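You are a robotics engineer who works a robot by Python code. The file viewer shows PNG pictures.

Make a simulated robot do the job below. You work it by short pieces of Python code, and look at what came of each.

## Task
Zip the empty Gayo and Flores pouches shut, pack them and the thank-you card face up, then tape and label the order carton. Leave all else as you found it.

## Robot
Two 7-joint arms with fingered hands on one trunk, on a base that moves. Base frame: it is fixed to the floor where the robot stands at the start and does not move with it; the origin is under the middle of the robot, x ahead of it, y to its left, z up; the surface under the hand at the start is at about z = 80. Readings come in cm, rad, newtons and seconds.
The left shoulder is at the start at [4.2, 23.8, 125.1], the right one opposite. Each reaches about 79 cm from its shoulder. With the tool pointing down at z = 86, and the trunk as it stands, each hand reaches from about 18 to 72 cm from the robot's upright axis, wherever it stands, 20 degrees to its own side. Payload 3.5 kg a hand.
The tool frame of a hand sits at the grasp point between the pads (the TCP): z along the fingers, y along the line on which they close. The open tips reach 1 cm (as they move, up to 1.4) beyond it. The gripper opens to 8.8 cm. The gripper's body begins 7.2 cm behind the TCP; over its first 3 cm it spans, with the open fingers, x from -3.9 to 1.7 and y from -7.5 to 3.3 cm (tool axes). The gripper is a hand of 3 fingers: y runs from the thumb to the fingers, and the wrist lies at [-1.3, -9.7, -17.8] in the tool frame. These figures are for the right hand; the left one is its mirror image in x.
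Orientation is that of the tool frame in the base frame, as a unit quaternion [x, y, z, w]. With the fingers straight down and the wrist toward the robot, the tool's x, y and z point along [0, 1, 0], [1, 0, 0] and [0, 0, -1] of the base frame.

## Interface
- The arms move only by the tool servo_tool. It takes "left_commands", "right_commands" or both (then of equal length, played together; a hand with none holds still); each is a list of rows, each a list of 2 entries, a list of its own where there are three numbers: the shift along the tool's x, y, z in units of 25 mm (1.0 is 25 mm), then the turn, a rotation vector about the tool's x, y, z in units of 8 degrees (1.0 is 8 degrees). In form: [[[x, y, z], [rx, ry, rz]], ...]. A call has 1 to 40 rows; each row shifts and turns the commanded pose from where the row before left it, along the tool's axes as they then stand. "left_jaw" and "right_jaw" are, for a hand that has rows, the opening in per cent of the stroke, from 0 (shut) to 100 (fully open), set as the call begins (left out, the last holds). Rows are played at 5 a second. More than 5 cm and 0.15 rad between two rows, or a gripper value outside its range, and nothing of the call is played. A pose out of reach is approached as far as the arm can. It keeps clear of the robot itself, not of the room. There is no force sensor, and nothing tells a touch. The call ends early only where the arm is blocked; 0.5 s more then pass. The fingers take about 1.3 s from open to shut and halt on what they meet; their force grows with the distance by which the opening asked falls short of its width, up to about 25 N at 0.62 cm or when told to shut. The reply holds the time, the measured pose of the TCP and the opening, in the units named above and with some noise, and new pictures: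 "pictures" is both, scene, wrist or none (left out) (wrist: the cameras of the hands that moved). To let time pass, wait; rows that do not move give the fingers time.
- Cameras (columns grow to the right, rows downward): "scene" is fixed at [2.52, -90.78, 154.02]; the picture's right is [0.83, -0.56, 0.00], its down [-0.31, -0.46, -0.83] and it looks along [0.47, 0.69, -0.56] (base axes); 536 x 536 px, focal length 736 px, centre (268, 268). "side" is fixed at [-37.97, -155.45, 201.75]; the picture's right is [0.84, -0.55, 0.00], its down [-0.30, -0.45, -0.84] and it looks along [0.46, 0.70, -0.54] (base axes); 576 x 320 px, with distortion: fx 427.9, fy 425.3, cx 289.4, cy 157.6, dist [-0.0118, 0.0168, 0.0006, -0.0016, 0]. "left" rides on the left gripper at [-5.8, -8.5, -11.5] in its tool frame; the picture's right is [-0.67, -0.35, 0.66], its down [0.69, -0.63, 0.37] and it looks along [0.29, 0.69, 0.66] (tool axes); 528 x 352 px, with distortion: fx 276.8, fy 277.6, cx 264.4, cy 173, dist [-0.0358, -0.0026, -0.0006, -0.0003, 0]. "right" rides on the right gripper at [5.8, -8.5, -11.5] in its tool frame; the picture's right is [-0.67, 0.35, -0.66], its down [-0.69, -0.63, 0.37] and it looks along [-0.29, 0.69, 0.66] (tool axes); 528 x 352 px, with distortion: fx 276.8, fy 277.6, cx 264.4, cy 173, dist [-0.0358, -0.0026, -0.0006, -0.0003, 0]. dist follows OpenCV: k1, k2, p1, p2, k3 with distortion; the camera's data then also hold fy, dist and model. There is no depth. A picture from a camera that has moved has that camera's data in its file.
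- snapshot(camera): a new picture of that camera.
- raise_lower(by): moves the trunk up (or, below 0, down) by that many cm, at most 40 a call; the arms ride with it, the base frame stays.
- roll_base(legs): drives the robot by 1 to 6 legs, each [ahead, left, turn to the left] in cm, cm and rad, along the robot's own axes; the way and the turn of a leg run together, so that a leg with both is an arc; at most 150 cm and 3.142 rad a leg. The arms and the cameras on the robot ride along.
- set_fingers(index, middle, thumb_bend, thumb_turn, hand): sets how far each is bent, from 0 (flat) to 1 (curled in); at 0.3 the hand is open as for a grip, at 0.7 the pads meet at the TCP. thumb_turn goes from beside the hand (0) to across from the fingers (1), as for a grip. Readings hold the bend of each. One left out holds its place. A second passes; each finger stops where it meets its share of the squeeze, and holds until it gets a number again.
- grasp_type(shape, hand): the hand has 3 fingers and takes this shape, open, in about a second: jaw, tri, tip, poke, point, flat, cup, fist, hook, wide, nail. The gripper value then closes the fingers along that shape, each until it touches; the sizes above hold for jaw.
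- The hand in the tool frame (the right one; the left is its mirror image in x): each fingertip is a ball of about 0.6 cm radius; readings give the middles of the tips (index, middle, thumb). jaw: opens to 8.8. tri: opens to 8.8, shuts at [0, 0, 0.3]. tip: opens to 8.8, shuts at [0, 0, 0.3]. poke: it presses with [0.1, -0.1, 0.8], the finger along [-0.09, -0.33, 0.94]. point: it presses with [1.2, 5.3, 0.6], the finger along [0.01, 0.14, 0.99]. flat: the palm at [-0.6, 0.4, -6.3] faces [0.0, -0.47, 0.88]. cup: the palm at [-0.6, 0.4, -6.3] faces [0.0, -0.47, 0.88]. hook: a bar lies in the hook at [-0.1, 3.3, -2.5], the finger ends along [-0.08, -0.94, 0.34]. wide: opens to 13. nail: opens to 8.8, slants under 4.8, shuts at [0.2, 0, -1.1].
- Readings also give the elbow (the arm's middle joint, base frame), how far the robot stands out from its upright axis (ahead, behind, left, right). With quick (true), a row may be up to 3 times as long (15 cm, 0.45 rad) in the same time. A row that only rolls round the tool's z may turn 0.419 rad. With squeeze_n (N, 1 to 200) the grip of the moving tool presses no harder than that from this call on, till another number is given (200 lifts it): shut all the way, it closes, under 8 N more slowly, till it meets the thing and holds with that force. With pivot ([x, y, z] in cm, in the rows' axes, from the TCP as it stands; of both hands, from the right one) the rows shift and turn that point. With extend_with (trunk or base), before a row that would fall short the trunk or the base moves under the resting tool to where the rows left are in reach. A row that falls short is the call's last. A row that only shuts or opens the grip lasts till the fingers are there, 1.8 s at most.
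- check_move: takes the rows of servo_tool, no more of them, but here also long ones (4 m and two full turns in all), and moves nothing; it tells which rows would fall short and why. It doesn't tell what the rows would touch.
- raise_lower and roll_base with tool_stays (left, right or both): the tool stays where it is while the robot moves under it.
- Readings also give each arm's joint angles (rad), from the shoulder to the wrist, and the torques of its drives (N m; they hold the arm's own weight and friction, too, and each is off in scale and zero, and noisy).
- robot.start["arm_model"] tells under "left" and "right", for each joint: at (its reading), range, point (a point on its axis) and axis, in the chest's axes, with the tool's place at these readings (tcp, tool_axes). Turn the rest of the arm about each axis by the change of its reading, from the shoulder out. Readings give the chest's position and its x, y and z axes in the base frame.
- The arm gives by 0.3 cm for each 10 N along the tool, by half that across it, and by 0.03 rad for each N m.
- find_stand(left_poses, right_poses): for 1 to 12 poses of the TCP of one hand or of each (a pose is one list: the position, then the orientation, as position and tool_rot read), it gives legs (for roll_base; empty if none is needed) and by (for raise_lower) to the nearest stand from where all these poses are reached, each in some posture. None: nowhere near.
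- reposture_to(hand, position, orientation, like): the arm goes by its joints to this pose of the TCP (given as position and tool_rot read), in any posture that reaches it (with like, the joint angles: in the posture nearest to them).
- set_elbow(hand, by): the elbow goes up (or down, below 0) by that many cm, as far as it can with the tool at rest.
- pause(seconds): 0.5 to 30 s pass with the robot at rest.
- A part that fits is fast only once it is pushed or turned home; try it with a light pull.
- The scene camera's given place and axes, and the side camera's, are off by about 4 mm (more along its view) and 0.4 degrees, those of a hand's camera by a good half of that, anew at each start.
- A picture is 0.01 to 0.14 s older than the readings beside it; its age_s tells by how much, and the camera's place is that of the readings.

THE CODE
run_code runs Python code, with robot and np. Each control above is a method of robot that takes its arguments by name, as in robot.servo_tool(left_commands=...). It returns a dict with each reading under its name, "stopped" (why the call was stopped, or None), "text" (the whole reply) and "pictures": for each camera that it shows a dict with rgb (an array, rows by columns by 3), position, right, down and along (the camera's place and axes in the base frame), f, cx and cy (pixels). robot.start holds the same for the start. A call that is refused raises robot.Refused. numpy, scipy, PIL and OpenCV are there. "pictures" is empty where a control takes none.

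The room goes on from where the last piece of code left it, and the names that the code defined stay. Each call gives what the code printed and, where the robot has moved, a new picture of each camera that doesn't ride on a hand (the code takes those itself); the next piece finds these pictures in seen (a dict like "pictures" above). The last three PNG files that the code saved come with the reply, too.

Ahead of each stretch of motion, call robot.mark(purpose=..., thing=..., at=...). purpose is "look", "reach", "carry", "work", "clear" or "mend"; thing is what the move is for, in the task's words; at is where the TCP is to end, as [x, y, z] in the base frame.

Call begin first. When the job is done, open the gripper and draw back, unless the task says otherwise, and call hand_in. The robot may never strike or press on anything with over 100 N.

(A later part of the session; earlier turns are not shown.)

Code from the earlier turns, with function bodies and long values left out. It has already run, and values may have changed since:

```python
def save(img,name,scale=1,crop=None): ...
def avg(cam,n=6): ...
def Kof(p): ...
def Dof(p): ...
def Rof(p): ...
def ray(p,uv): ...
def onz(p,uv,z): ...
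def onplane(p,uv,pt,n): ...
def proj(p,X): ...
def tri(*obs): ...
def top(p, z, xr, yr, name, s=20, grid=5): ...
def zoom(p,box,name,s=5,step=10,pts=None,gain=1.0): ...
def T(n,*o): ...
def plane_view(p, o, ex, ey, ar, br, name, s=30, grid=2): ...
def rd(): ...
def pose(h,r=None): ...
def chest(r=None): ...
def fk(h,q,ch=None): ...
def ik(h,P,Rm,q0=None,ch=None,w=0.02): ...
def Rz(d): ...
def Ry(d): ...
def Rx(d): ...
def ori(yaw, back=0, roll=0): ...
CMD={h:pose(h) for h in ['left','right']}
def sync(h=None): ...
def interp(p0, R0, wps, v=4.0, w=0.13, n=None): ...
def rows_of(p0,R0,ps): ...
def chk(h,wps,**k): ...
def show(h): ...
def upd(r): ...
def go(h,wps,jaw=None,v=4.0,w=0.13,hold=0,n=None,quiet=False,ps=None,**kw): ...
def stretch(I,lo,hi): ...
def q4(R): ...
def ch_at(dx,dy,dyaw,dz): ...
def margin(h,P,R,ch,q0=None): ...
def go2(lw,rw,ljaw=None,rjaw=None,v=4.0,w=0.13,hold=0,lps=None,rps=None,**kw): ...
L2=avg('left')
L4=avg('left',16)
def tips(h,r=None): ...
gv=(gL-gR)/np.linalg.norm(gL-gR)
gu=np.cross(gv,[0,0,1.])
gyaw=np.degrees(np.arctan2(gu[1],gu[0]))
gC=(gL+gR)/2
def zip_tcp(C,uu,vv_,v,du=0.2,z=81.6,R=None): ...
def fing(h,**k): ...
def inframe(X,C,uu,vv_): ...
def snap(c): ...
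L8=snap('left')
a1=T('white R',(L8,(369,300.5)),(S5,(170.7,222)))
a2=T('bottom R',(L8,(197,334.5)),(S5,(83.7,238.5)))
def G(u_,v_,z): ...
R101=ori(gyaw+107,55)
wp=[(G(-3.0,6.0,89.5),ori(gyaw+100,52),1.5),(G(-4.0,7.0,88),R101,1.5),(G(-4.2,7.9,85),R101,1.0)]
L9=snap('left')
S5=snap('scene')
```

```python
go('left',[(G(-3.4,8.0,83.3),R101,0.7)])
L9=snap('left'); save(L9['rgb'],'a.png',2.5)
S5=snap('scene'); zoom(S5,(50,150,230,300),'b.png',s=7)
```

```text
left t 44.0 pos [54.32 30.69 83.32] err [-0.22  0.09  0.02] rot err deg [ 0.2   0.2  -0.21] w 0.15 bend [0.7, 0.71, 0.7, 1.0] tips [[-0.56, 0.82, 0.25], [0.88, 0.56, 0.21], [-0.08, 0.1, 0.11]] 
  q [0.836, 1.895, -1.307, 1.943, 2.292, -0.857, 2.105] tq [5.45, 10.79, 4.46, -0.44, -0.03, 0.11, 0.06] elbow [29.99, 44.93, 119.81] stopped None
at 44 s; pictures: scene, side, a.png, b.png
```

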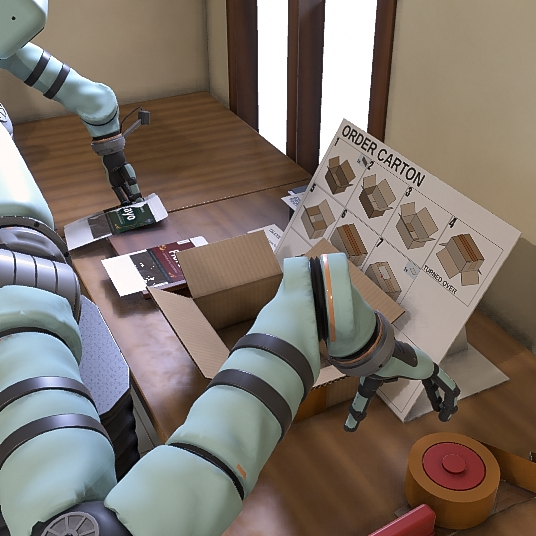

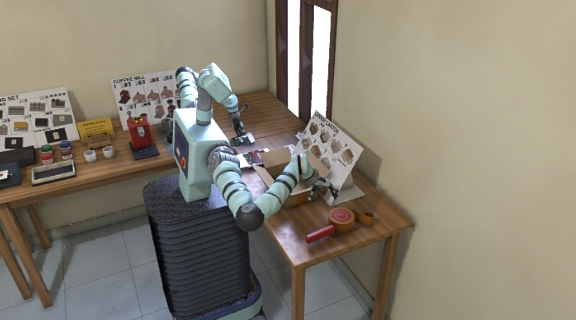

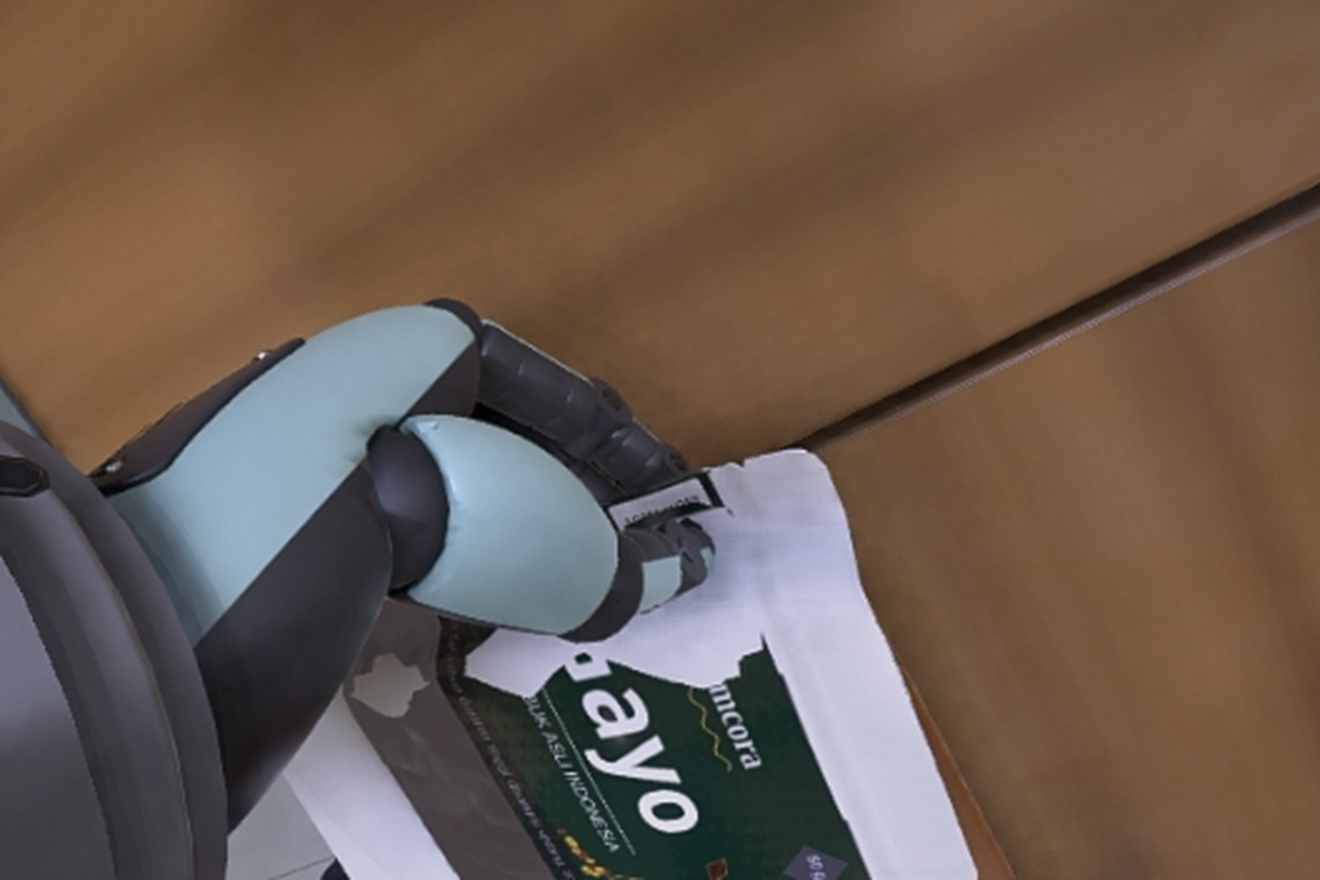

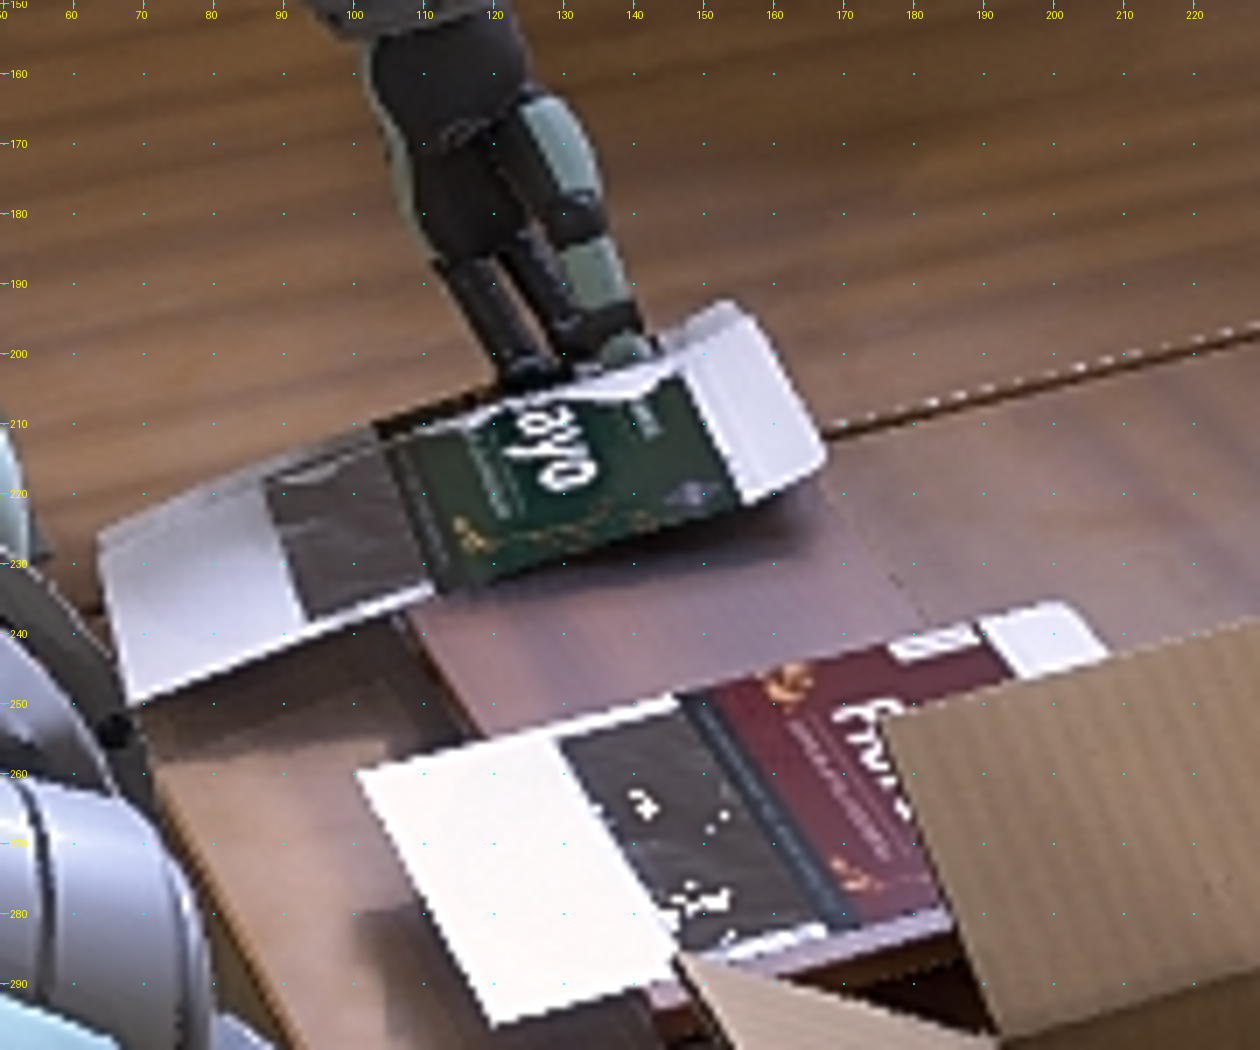

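```python
go('left',[(G(-3.4,8.0,83.35),R101,0.7)],jaw=28,hold=3)
L9=snap('left'); save(L9['rgb'],'a.png',2.5)
S5=snap('scene'); zoom(S5,(50,150,230,300),'b.png',s=7)
```

```text
left t 46.1 pos [54.47 30.7  83.22] err [-0.07  0.1  -0.13] rot err deg [-0.02 -0.18 -0.15] w 1.95 bend [0.64, 0.63, 0.63, 1.0] tips [[-0.51, 1.43, 0.21], [0.96, 1.5, 0.24], [-0.08, -1.0, 0.12]] 
  q [0.834, 1.899, -1.309, 1.941, 2.3, -0.848, 2.087] tq [5.06, 10.53, 4.13, -0.54, 0.02, 0.16, 0.04] elbow [29.93, 45.09, 120.08] stopped None
at 47 s; pictures: scene, side, a.png, b.png
```

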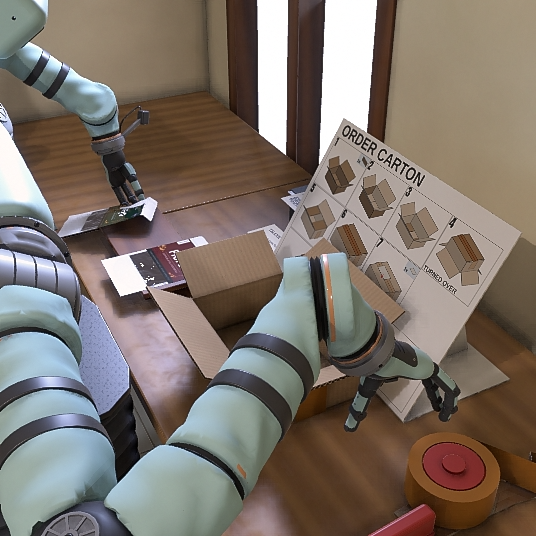

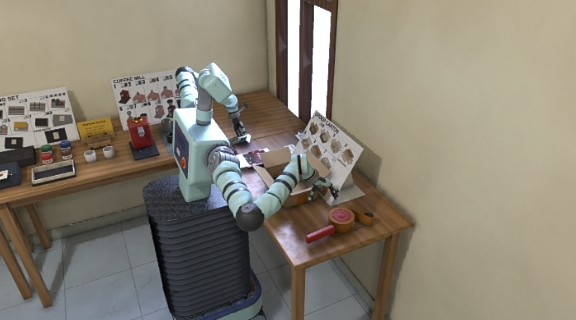

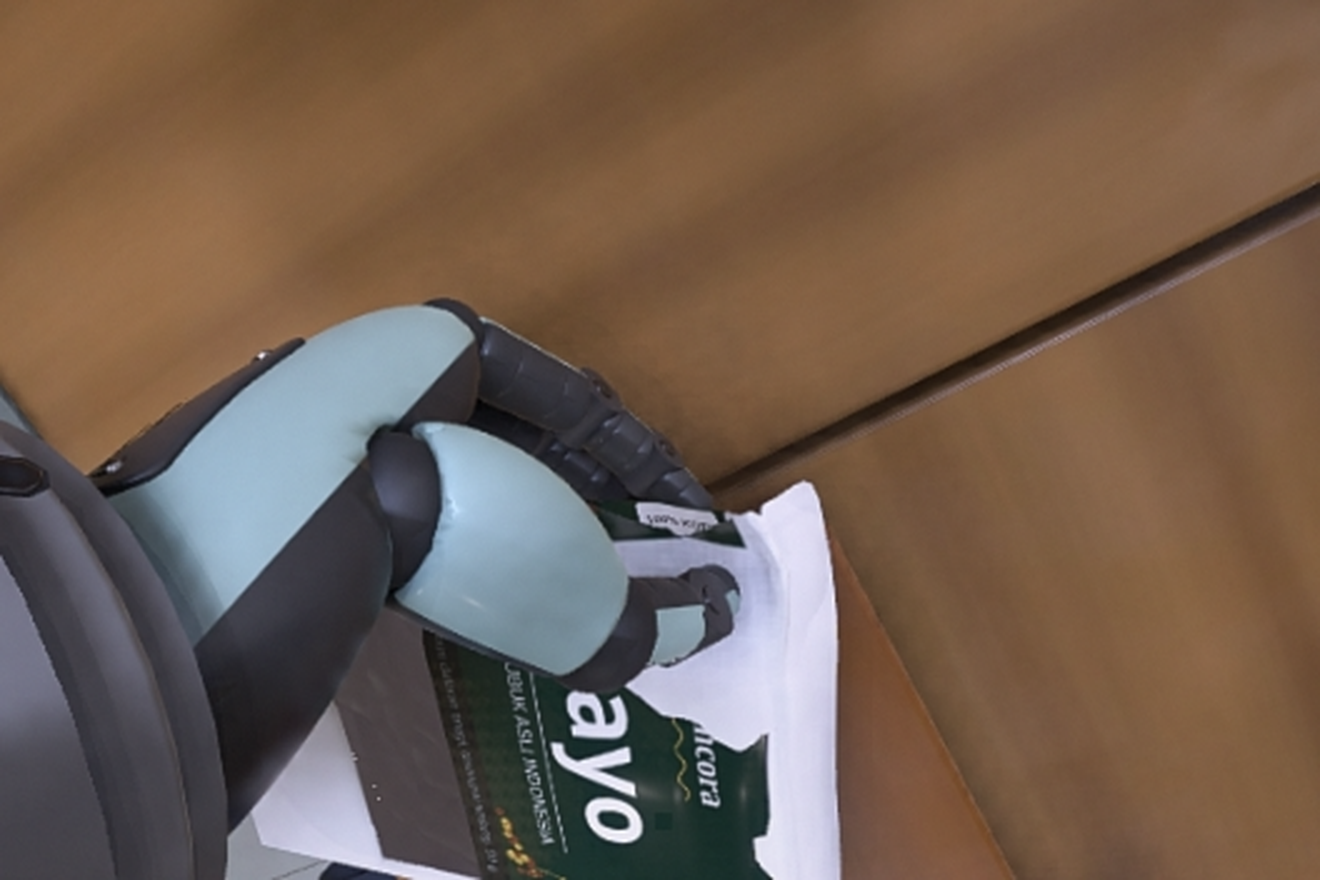

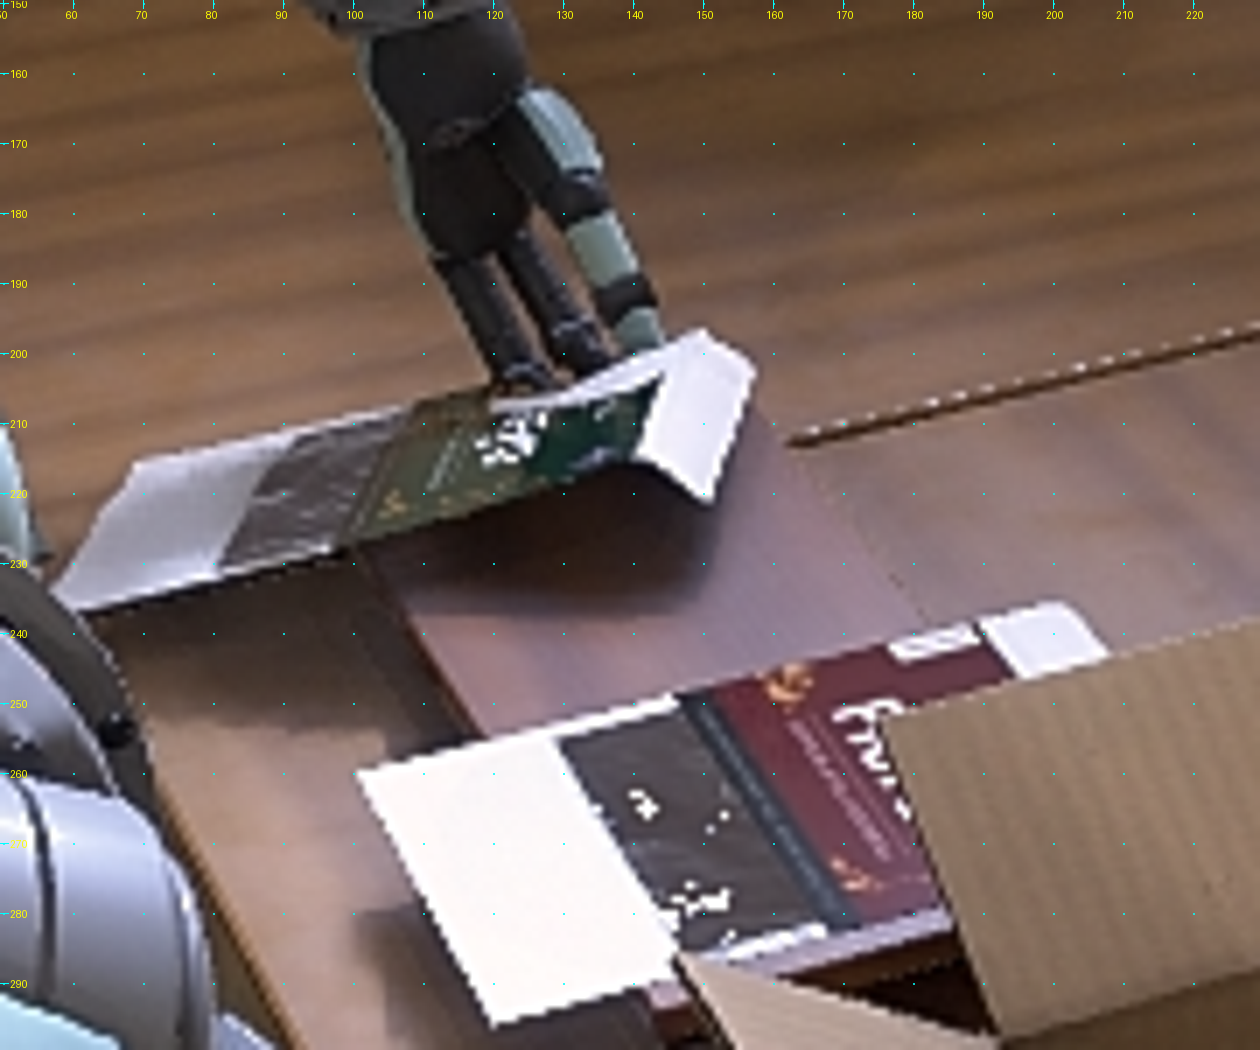

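```python
L9=snap('left'); zoom(L9,(200,160,370,352),'a.png',s=6,pts=tips('left'))
S5=snap('scene'); zoom(S5,(50,160,180,260),'b.png',s=9)
Sd5=snap('side'); zoom(Sd5,(215,110,275,165),'c.png',s=16)
```

```text
at 51 s; pictures: a.png, b.png, c.png
```

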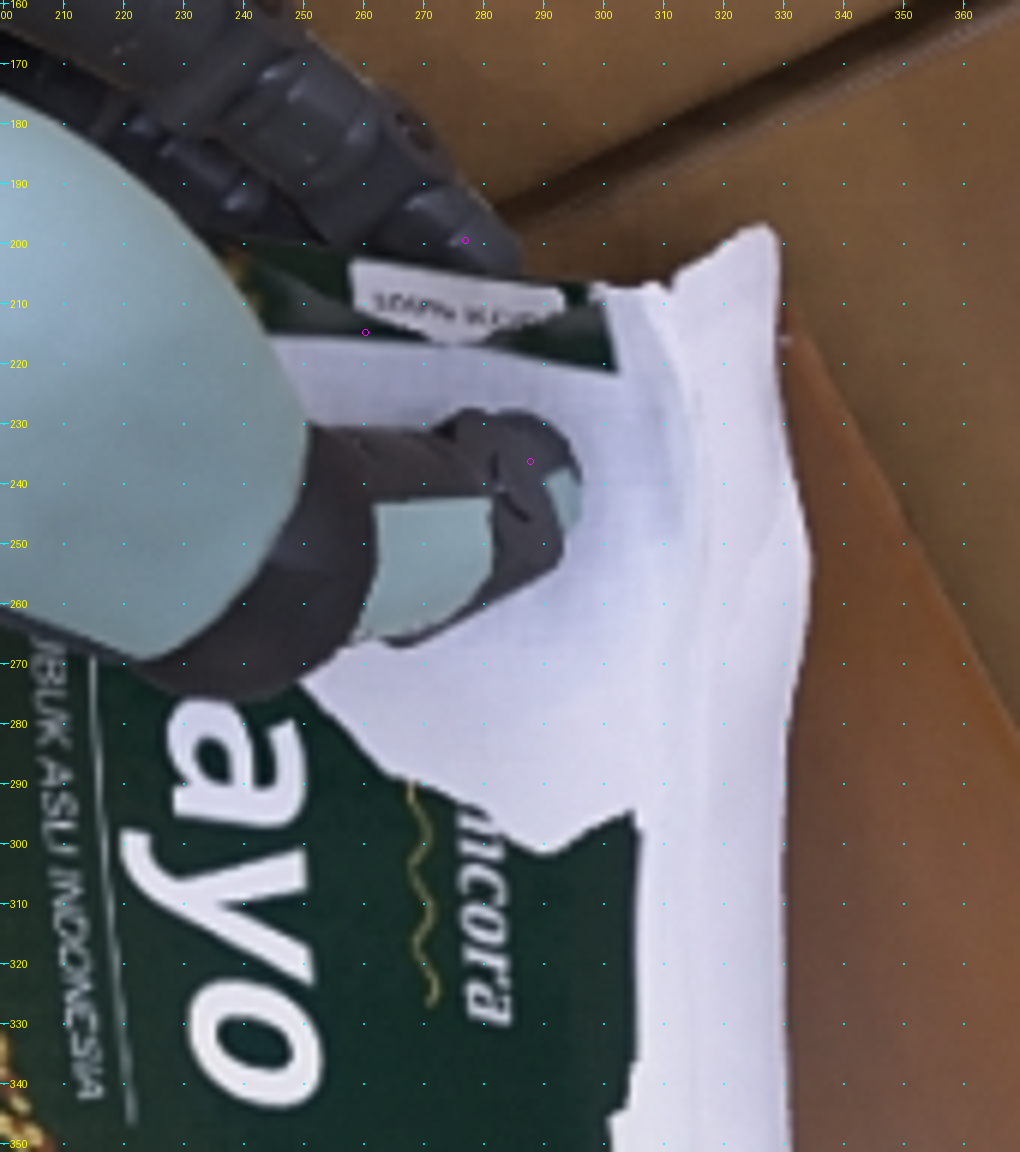

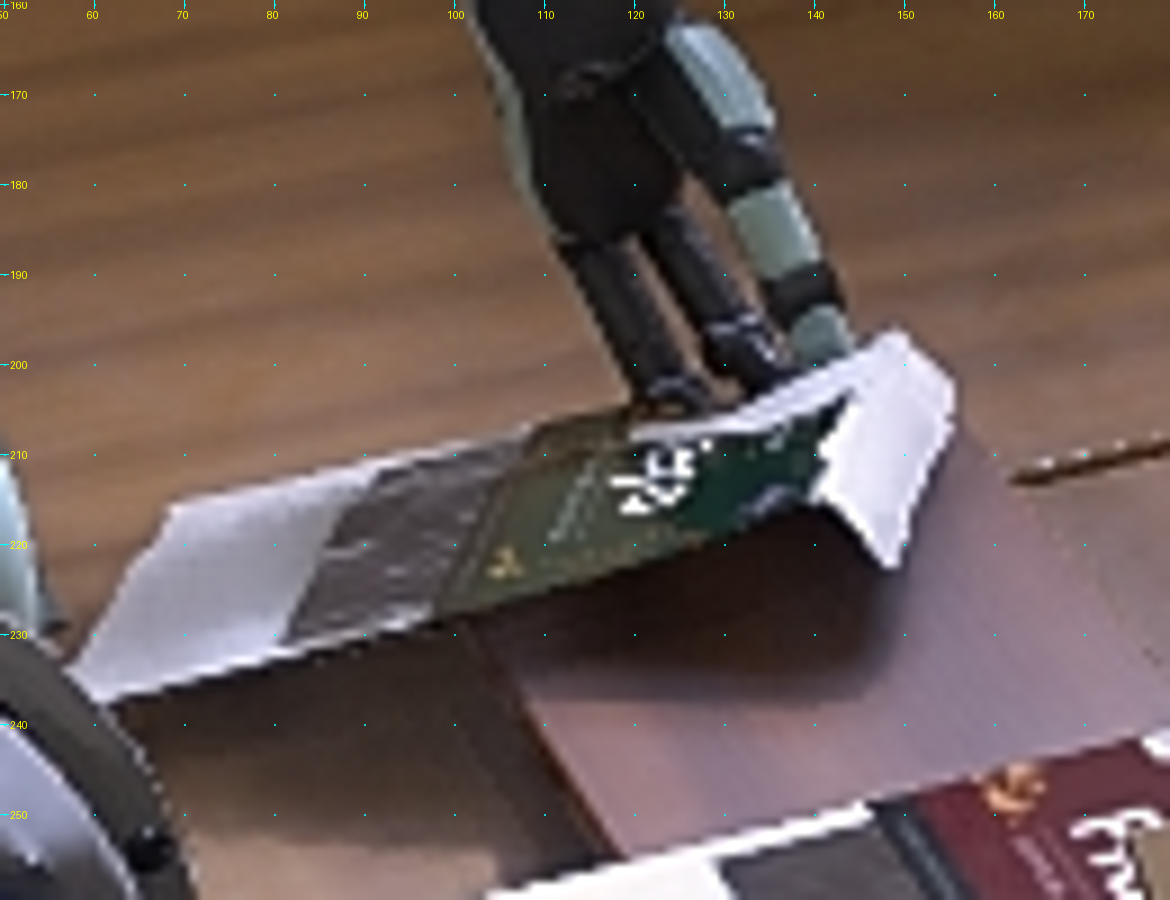

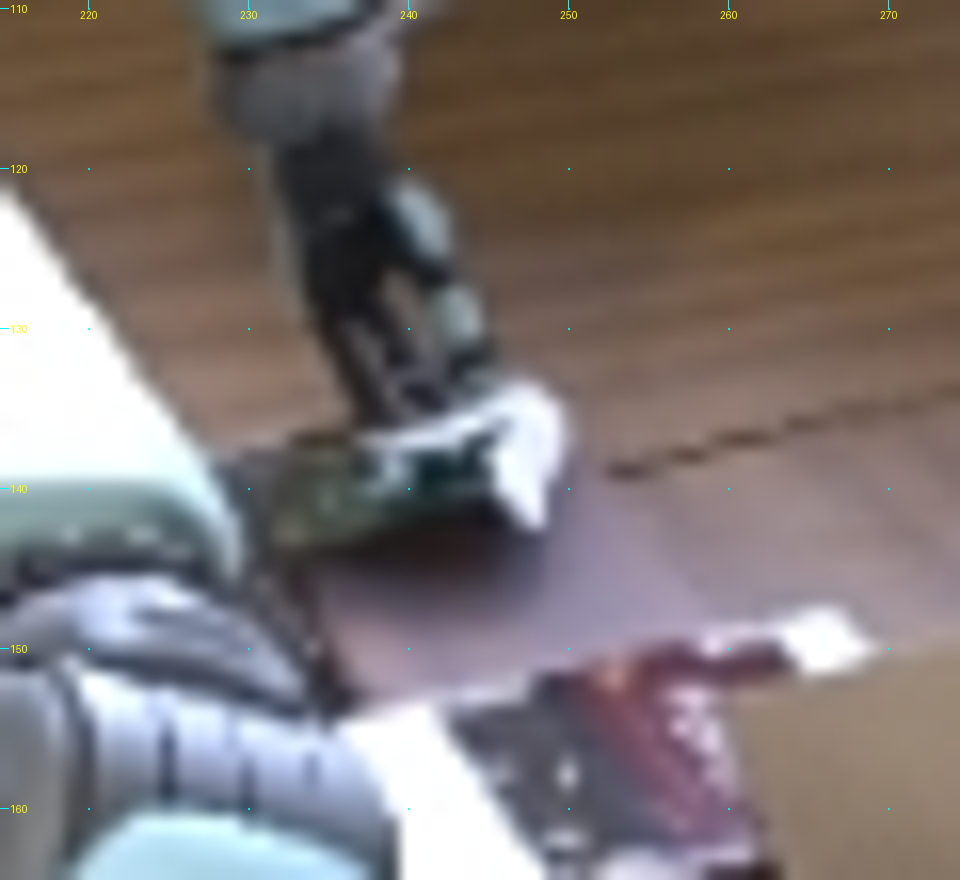

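```python
for z in (82.5,83.5,84.5):
    print(z,'o',inframe(onz(L9,(242,334),z),gC,gu,gv),'a',inframe(onz(L9,(238,286),z),gC,gu,gv),'label top',inframe(onz(L9,(305,335),z),gC,gu,gv),'hdr edge',inframe(onz(L9,(331,335),z),gC,gu,gv))
for n,uv,z in [('hdr R',(148,222.5),81.9),('white R',(139.5,214.5),83.2),('bot R',(57,238.5),82.5),('bot L',(68.5,216),82.0),('band R',(97.5,229),83)]: print(n,inframe(onz(S5,uv,z),gC,gu,gv))
print(inframe(tips('left'),gC,gu,gv))
print('shoulders',fk('right',rd()['right_joint angles'])[2][1],fk('left',rd()['left_joint angles'])[2][1])
for yaw,b in [(50,-10),(50,-25),(30,-25),(60,-25)]:
    print(yaw,b,*margin('right',G(-6,2,83),ori(yaw,b),None))
chk('right',[((48,-30,104),ori(0,-10)),((48,0,103),ori(35,-20)),(G(-6,2,90),ori(45,-20)),(G(-6,2,83),None)])
```

```text
82.5 o [-10.24   1.47  82.5 ] a [-8.27  5.05 82.5 ] label top [-6.36 -0.47 82.5 ] hdr edge [-4.8  -1.23 82.5 ]
83.5 o [-9.49  2.35 83.5 ] a [-7.65  5.67 83.5 ] label top [-5.88  0.54 83.5 ] hdr edge [-4.42 -0.17 83.5 ]
84.5 o [-8.74  3.22 84.5 ] a [-7.04  6.3  84.5 ] label top [-5.39  1.55 84.5 ] hdr edge [-4.04  0.89 84.5 ]
hdr R [-4.33  1.22 81.9 ]
white R [-5.37  2.73 83.2 ]
bot R [-21.56   2.71  82.5 ]
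bot L [-17.19  10.83  82.  ]
band R [-14.11   1.63  83.  ]
[[-3.18  8.86 81.93]
 [-4.59  8.44 81.85]
 [-3.21  7.47 83.97]]
shoulders [ 14.38 -30.71 111.97] [ 22.77  16.45 112.11]
50 -10 [ 1.43 -0.38 -1.27  1.    0.79 -1.06  1.12] 0.0 [ 39.49 -13.83 101.18]
50 -25 [ 0.99 -0.38 -1.12  1.17  0.21 -0.95  0.97] 0.0 [ 34.71 -16.14  92.81]
30 -25 [ 1.53 -0.38 -1.57  1.12  0.52 -1.31  1.99] 1.0 [ 39.84 -13.29 102.69]
60 -25 [ 0.93 -0.38 -1.    1.16  0.41 -0.83  0.52] 0.0 [ 34.   -16.49  91.94]
right hand would fall short: row 5, 7, 12, 13, 14, 15, 16, 17, 18, 19, 20, 21, 22, 23, 24 (row 5: joint 1, 4 at its end (1 is at the shoulder); short by 3.9 cm and 0.07 rad; no clear posture reaches the last pose from here; it does with the base 7.1 cm ahead and 7.1 to the left; it does with the tool turned by [0.175, 0.175, 0.087] rad about the base axes; with extend_with the robot looks for a place from which the rows are in reach)
right fingertips at the last pose, as now bent (base frame): [[54.4, 28.5, 84.5], [55.5, 27.6, 84.5], [48.2, 21.6, 81.2]]
at 53 s; pictures: scene, side
```

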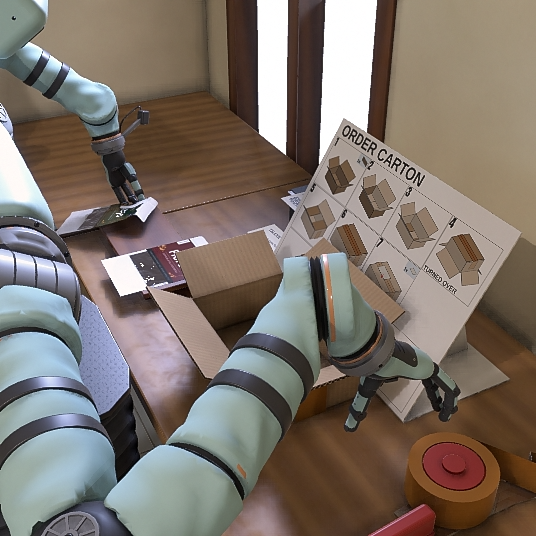

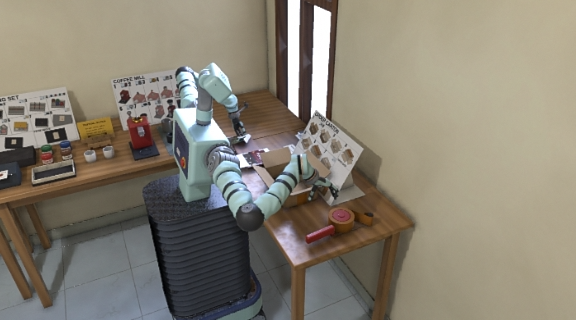

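```python
import io,contextlib
def chk_(h,wps,**k):
    ps=interp(*CMD[h],wps,**k)
    if len(ps)>40: ps=interp(*CMD[h],wps,v=12,w=.4)
    return robot.check_move(**{h+'_commands':rows_of(*CMD[h],ps)})['text'].split('\n')[0]
pin=G(-8.5,3.2,82.9)
for yaw,b,ro in [(55,-30,0),(65,-30,0),(70,-20,0),(80,-30,0),(60,-40,0),(50,-30,15),(40,-20,25)]:
    R=ori(yaw,b,ro)
    wp=[((54,-40,104),ori(0,-15)),((55,-10,104),ori(30,-25)),((53,10,100),R),(pin+[0,0,8],R),(pin,R)]
    print(yaw,b,ro,chk_('right',wp)[:330])
```

```text
55 -30 0 every row is in reach
65 -30 0 every row is in reach
70 -20 0 every row is in reach
80 -30 0 every row is in reach
60 -40 0 every row is in reach
50 -30 15 every row is in reach
40 -20 25 every row is in reach
at 56 s; pictures: scene, side
```

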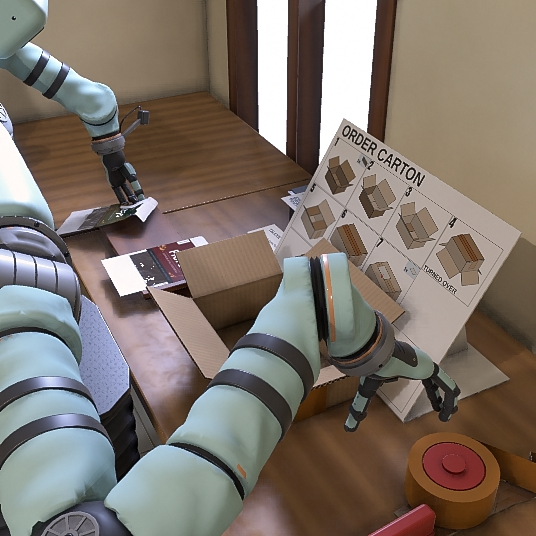

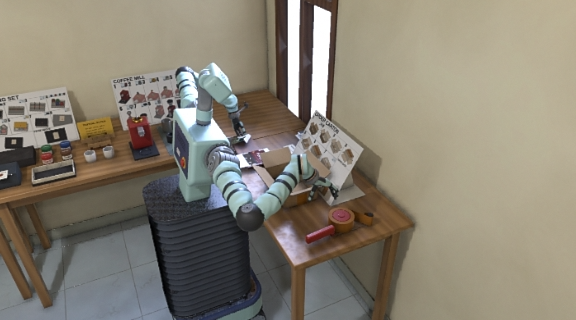

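```python
robot.mark(purpose='mend',thing='Gayo pouch',at=pin.tolist())
r=upd(robot.grasp_type(shape='poke',hand='right')); print(r['right_fingertips'],r['right_bend'])
RP=ori(62,-20)
POKE={'right':np.array([0.1,-0.1,0.8]),'left':np.array([-0.1,-0.1,0.8])}
go('right',[((54,-40,104),ori(0,-15)),((55,-10,104),ori(30,-22)),((53,10,100),RP),(pin+[0,-1,9],RP)],v=4.5,w=0.14)
R4=snap('right'); save(R4['rgb'],'a.png',2.5)
L9=snap('left'); save(L9['rgb'],'b.png',2.5)
```

```text
[[0.28, 0.37, 0.26], [-0.81, -0.29, -3.5], [1.09, 0.13, -3.19]] [0.69, 0.9, 1.0, 0.89]
right t 63.4 pos [49.24 25.5  91.92] err [0.27 0.13 0.02] rot err deg [-0.12 -0.23  0.11] w 0.01 bend [0.71, 0.93, 1.0, 1.0] tips [[0.2, 0.02, 0.17], [-0.73, -0.27, -3.89], [0.49, -0.3, -3.48]] 
  q [1.642, -0.171, -1.314, 1.36, 0.845, -0.951, 1.189] tq [8.56, 0.8, 7.78, 1.74, -0.33, 0.13, 0.06] elbow [44.03, -17.48, 106.35] stopped None
at 64 s; pictures: scene, side, a.png, b.png
```

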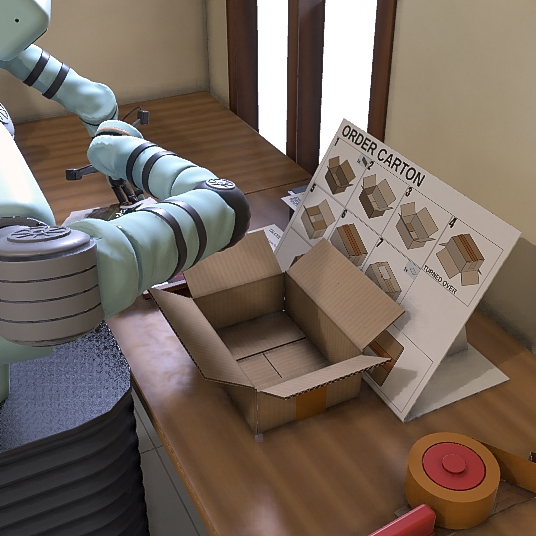

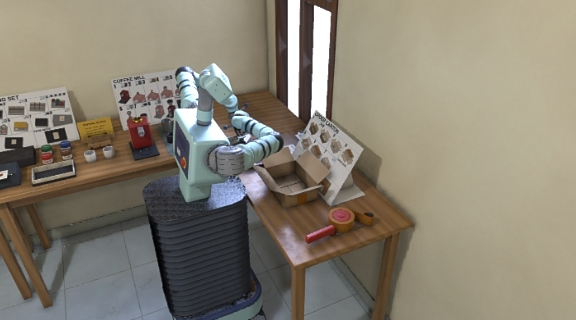

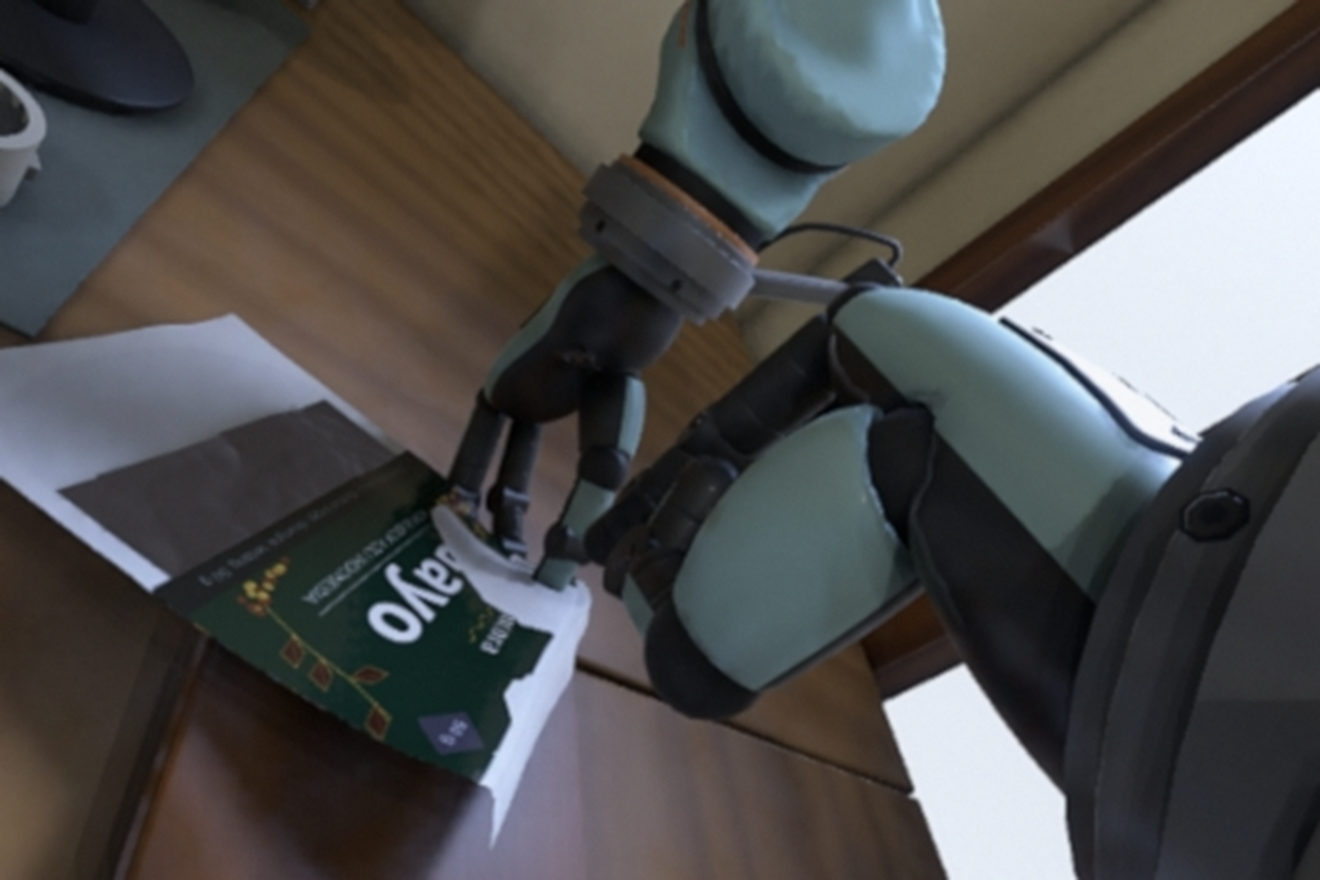

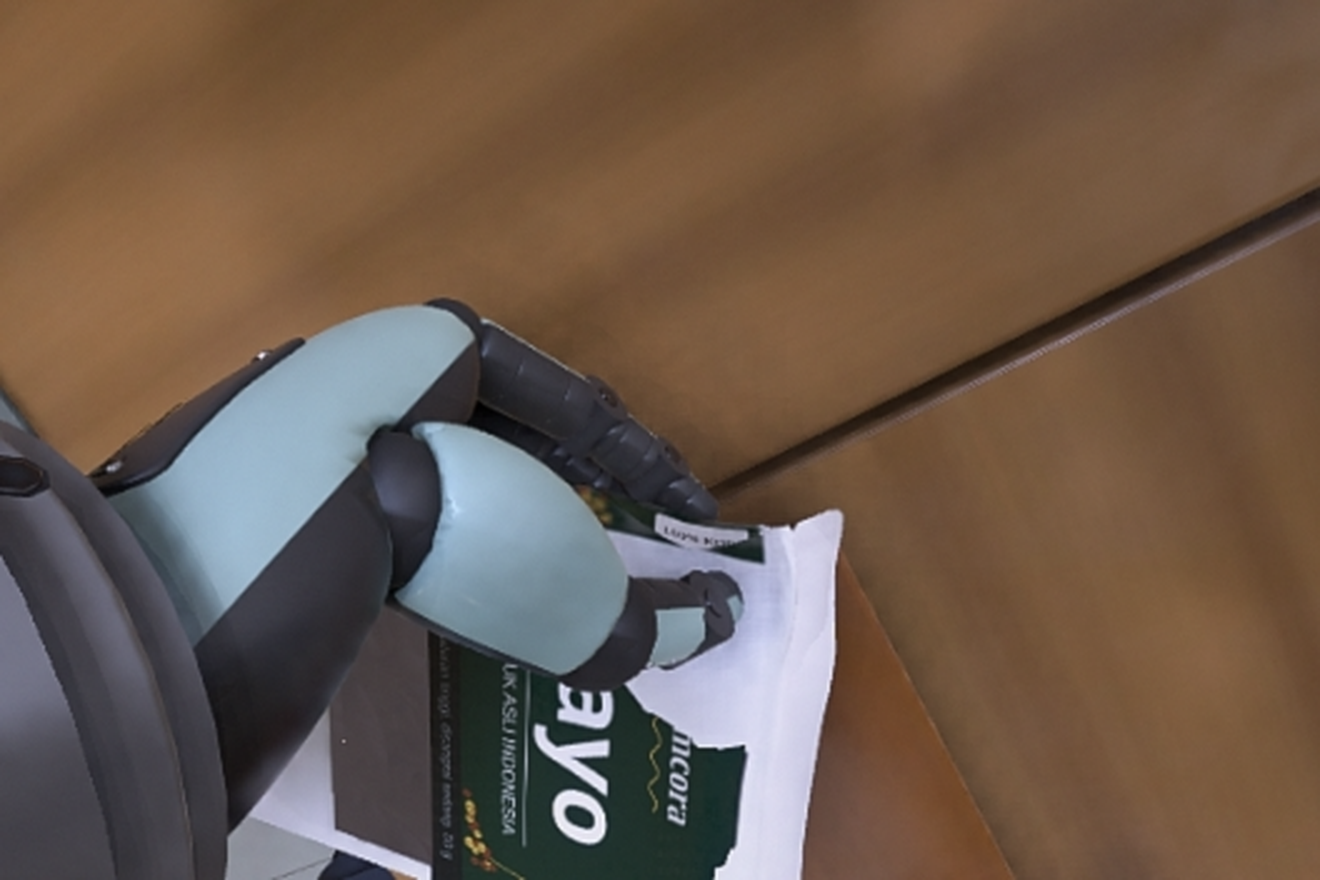

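```python
o_=T('o',(R4,(158,249)),(L9,(232,327))); print(inframe(o_,gC,gu,gv))
d_=T('diamond',(R4,(179,293)),(L9,(277,375)))
def tcp_for(h,X,R,tool=None): return np.array(X,float)-R@(np.array([0.2,0.02,0.17])*([1,1,1] if h=='right' else [-1,1,1]) if tool is None else np.array(tool))
X=G(-8.3,3.6,82.9); print(X)
go('right',[(tcp_for('right',X+[0,0,3],RP),RP,2.0),(tcp_for('right',X+[0,0,0.1],RP),RP,0.8)])
print(tips('right')[0])
R4=snap('right'); save(R4['rgb'],'a.png',2.5)
L9=snap('left'); save(L9['rgb'],'b.png',2.5)
```

```text
o [48.41 27.22 84.36] [0.16 0.16]
[-9.14  3.99 84.36]
diamond [49.29 23.87 85.47] [0.24 0.24]
[49.21 26.74 82.9 ]
right t 68.7 pos [49.43 26.66 85.37] err [0.08 0.08 2.22] rot err deg [-0.1  -0.12  0.13] w 0.01 bend [0.71, 0.93, 1.0, 1.0] tips [[0.2, 0.02, 0.17], [-0.73, -0.27, -3.89], [0.49, -0.3, -3.48]] 
  q [1.6, -0.25, -1.466, 1.196, 0.703, -0.771, 1.241] tq [8.39, 0.02, 7.54, 1.86, -0.37, 0.07, 0.09] elbow [42.43, -15.9, 104.66] stopped None
[49.29 26.82 85.22]
at 70 s; pictures: scene, side, a.png, b.png
```

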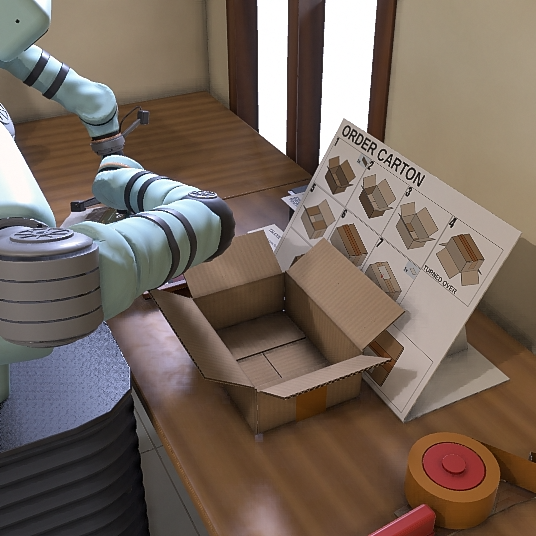

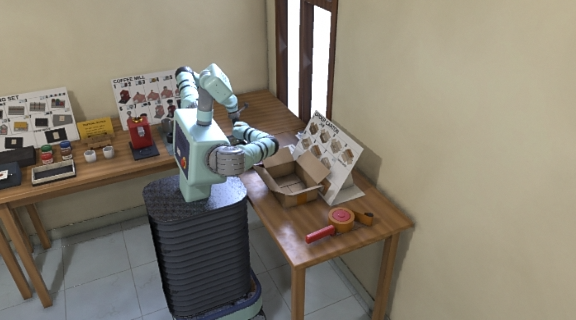

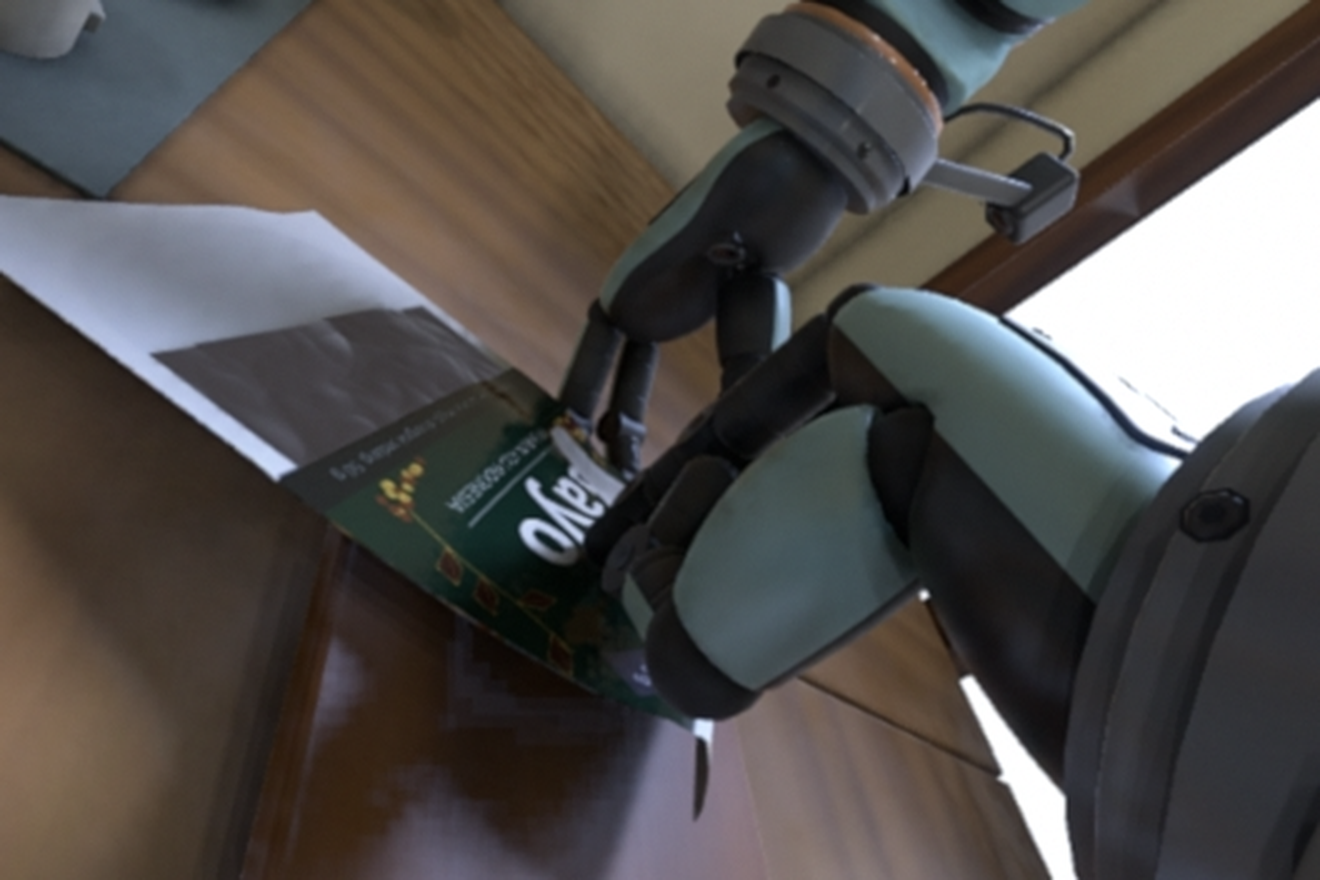

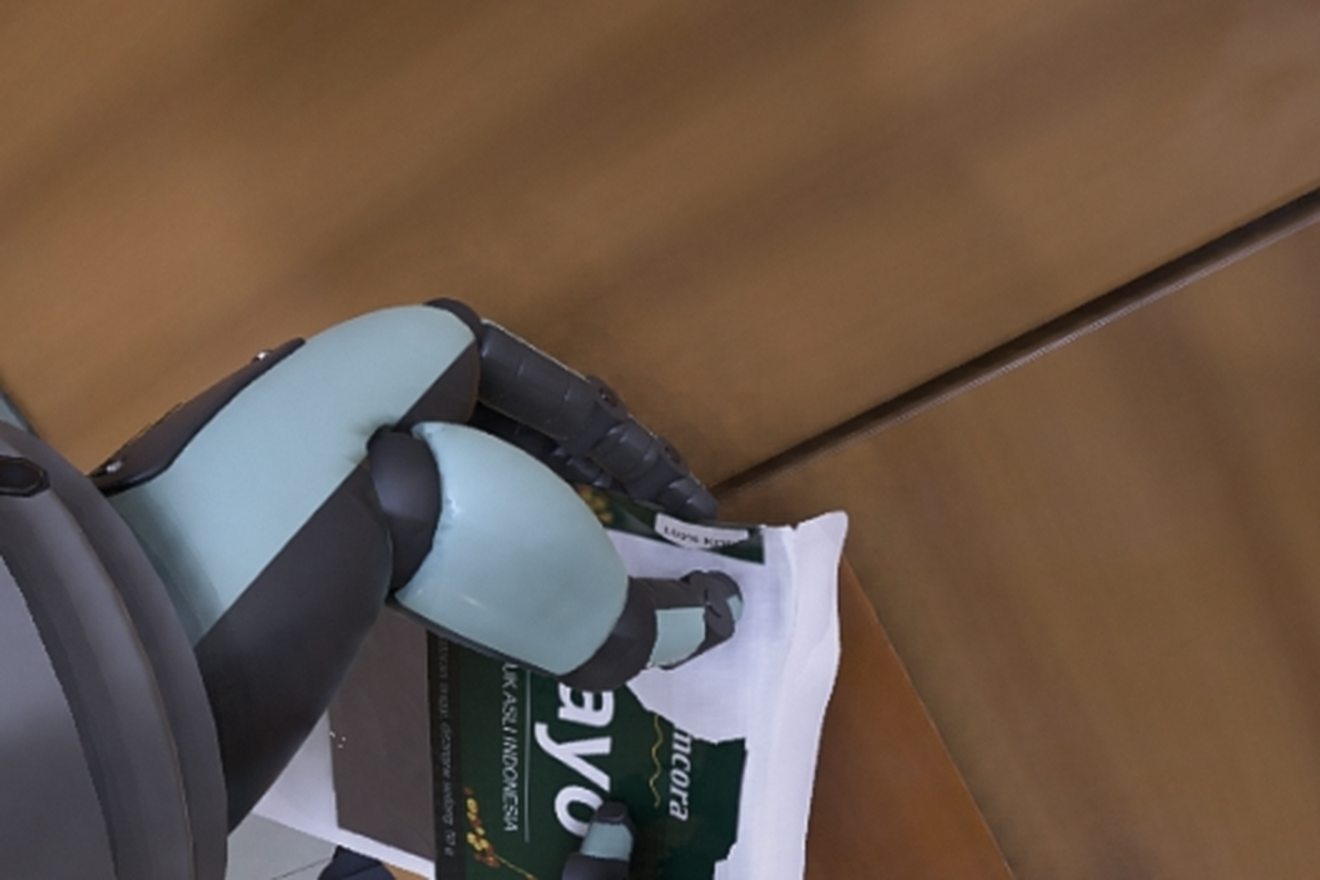

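```python
print(rd()['text']); print([k for k in rd().keys()])
```

```text
time_s: 68.7
left_position: [54.4, 30.81, 83.33]
left_tool_rot: [-0.083, 0.883, -0.46, 0.045]
left_width: 1.51
left_shape: jaw
left_bend: [0.64, 0.65, 0.63, 1.0]
left_fingertips: [[-0.47, 1.29, 0.41], [0.93, 1.17, 0.21], [0.0, -1.25, 0.14]]
left_joint angles: [0.838, 1.916, -1.304, 1.958, 2.302, -0.85, 2.094]
left_joint torques: [4.84, 10.51, 4.43, -0.68, 0.0, 0.16, 0.02]
left_elbow: [29.69, 44.75, 119.94]
right_position: [49.43, 26.66, 85.37]
right_tool_rot: [0.237, 0.956, 0.168, 0.043]
right_width: 0.01
right_shape: poke
right_bend: [0.71, 0.93, 1.0, 1.0]
right_fingertips: [[0.2, 0.02, 0.17], [-0.73, -0.27, -3.89], [0.49, -0.3, -3.48]]
right_joint angles: [1.6, -0.25, -1.466, 1.196, 0.703, -0.771, 1.241]
right_joint torques: [8.39, 0.02, 7.54, 1.86, -0.37, 0.07, 0.09]
right_elbow: [42.43, -15.9, 104.66]
right hand out of reach, approached as far as the arm can: row 5 (row 5: the arm would meet the robot's body; short by 0.7 cm and 0.0 rad)
right joints allow a turn about the tool's z of: [0.0, -0.175]
trunk travel left (down, up): [-19.9, 25.5]
robot x, y, heading: [11.74, -6.09, -0.135]
stands out: [43.2, 26.0, 59.6, 31.7]
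chest position: [14.66, -6.11, 111.91]
chest axes: [[0.9761, -0.128, -0.1758], [0.1296, 0.9916, -0.0027], [0.1747, -0.0202, 0.9844]]
['stopped', 'text', 'time_s', 'left_position', 'left_tool_rot', 'left_width', 'left_shape', 'left_bend', 'left_fingertips', 'left_joint angles', 'left_joint torques', 'left_elbow', 'right_position', 'right_tool_rot', 'right_width', 'right_shape', 'right_bend', 'right_fingertips', 'right_joint angles', 'right_joint torques', 'right_elbow', 'right hand out of reach, approached as far as the arm can', "right joints allow a turn about the tool's z of", 'trunk travel left (down, up)', 'robot x, y, heading', 'stands out', 'chest position', 'chest axes', 'pictures']
at 70 s; pictures: none, as the robot has not moved
```

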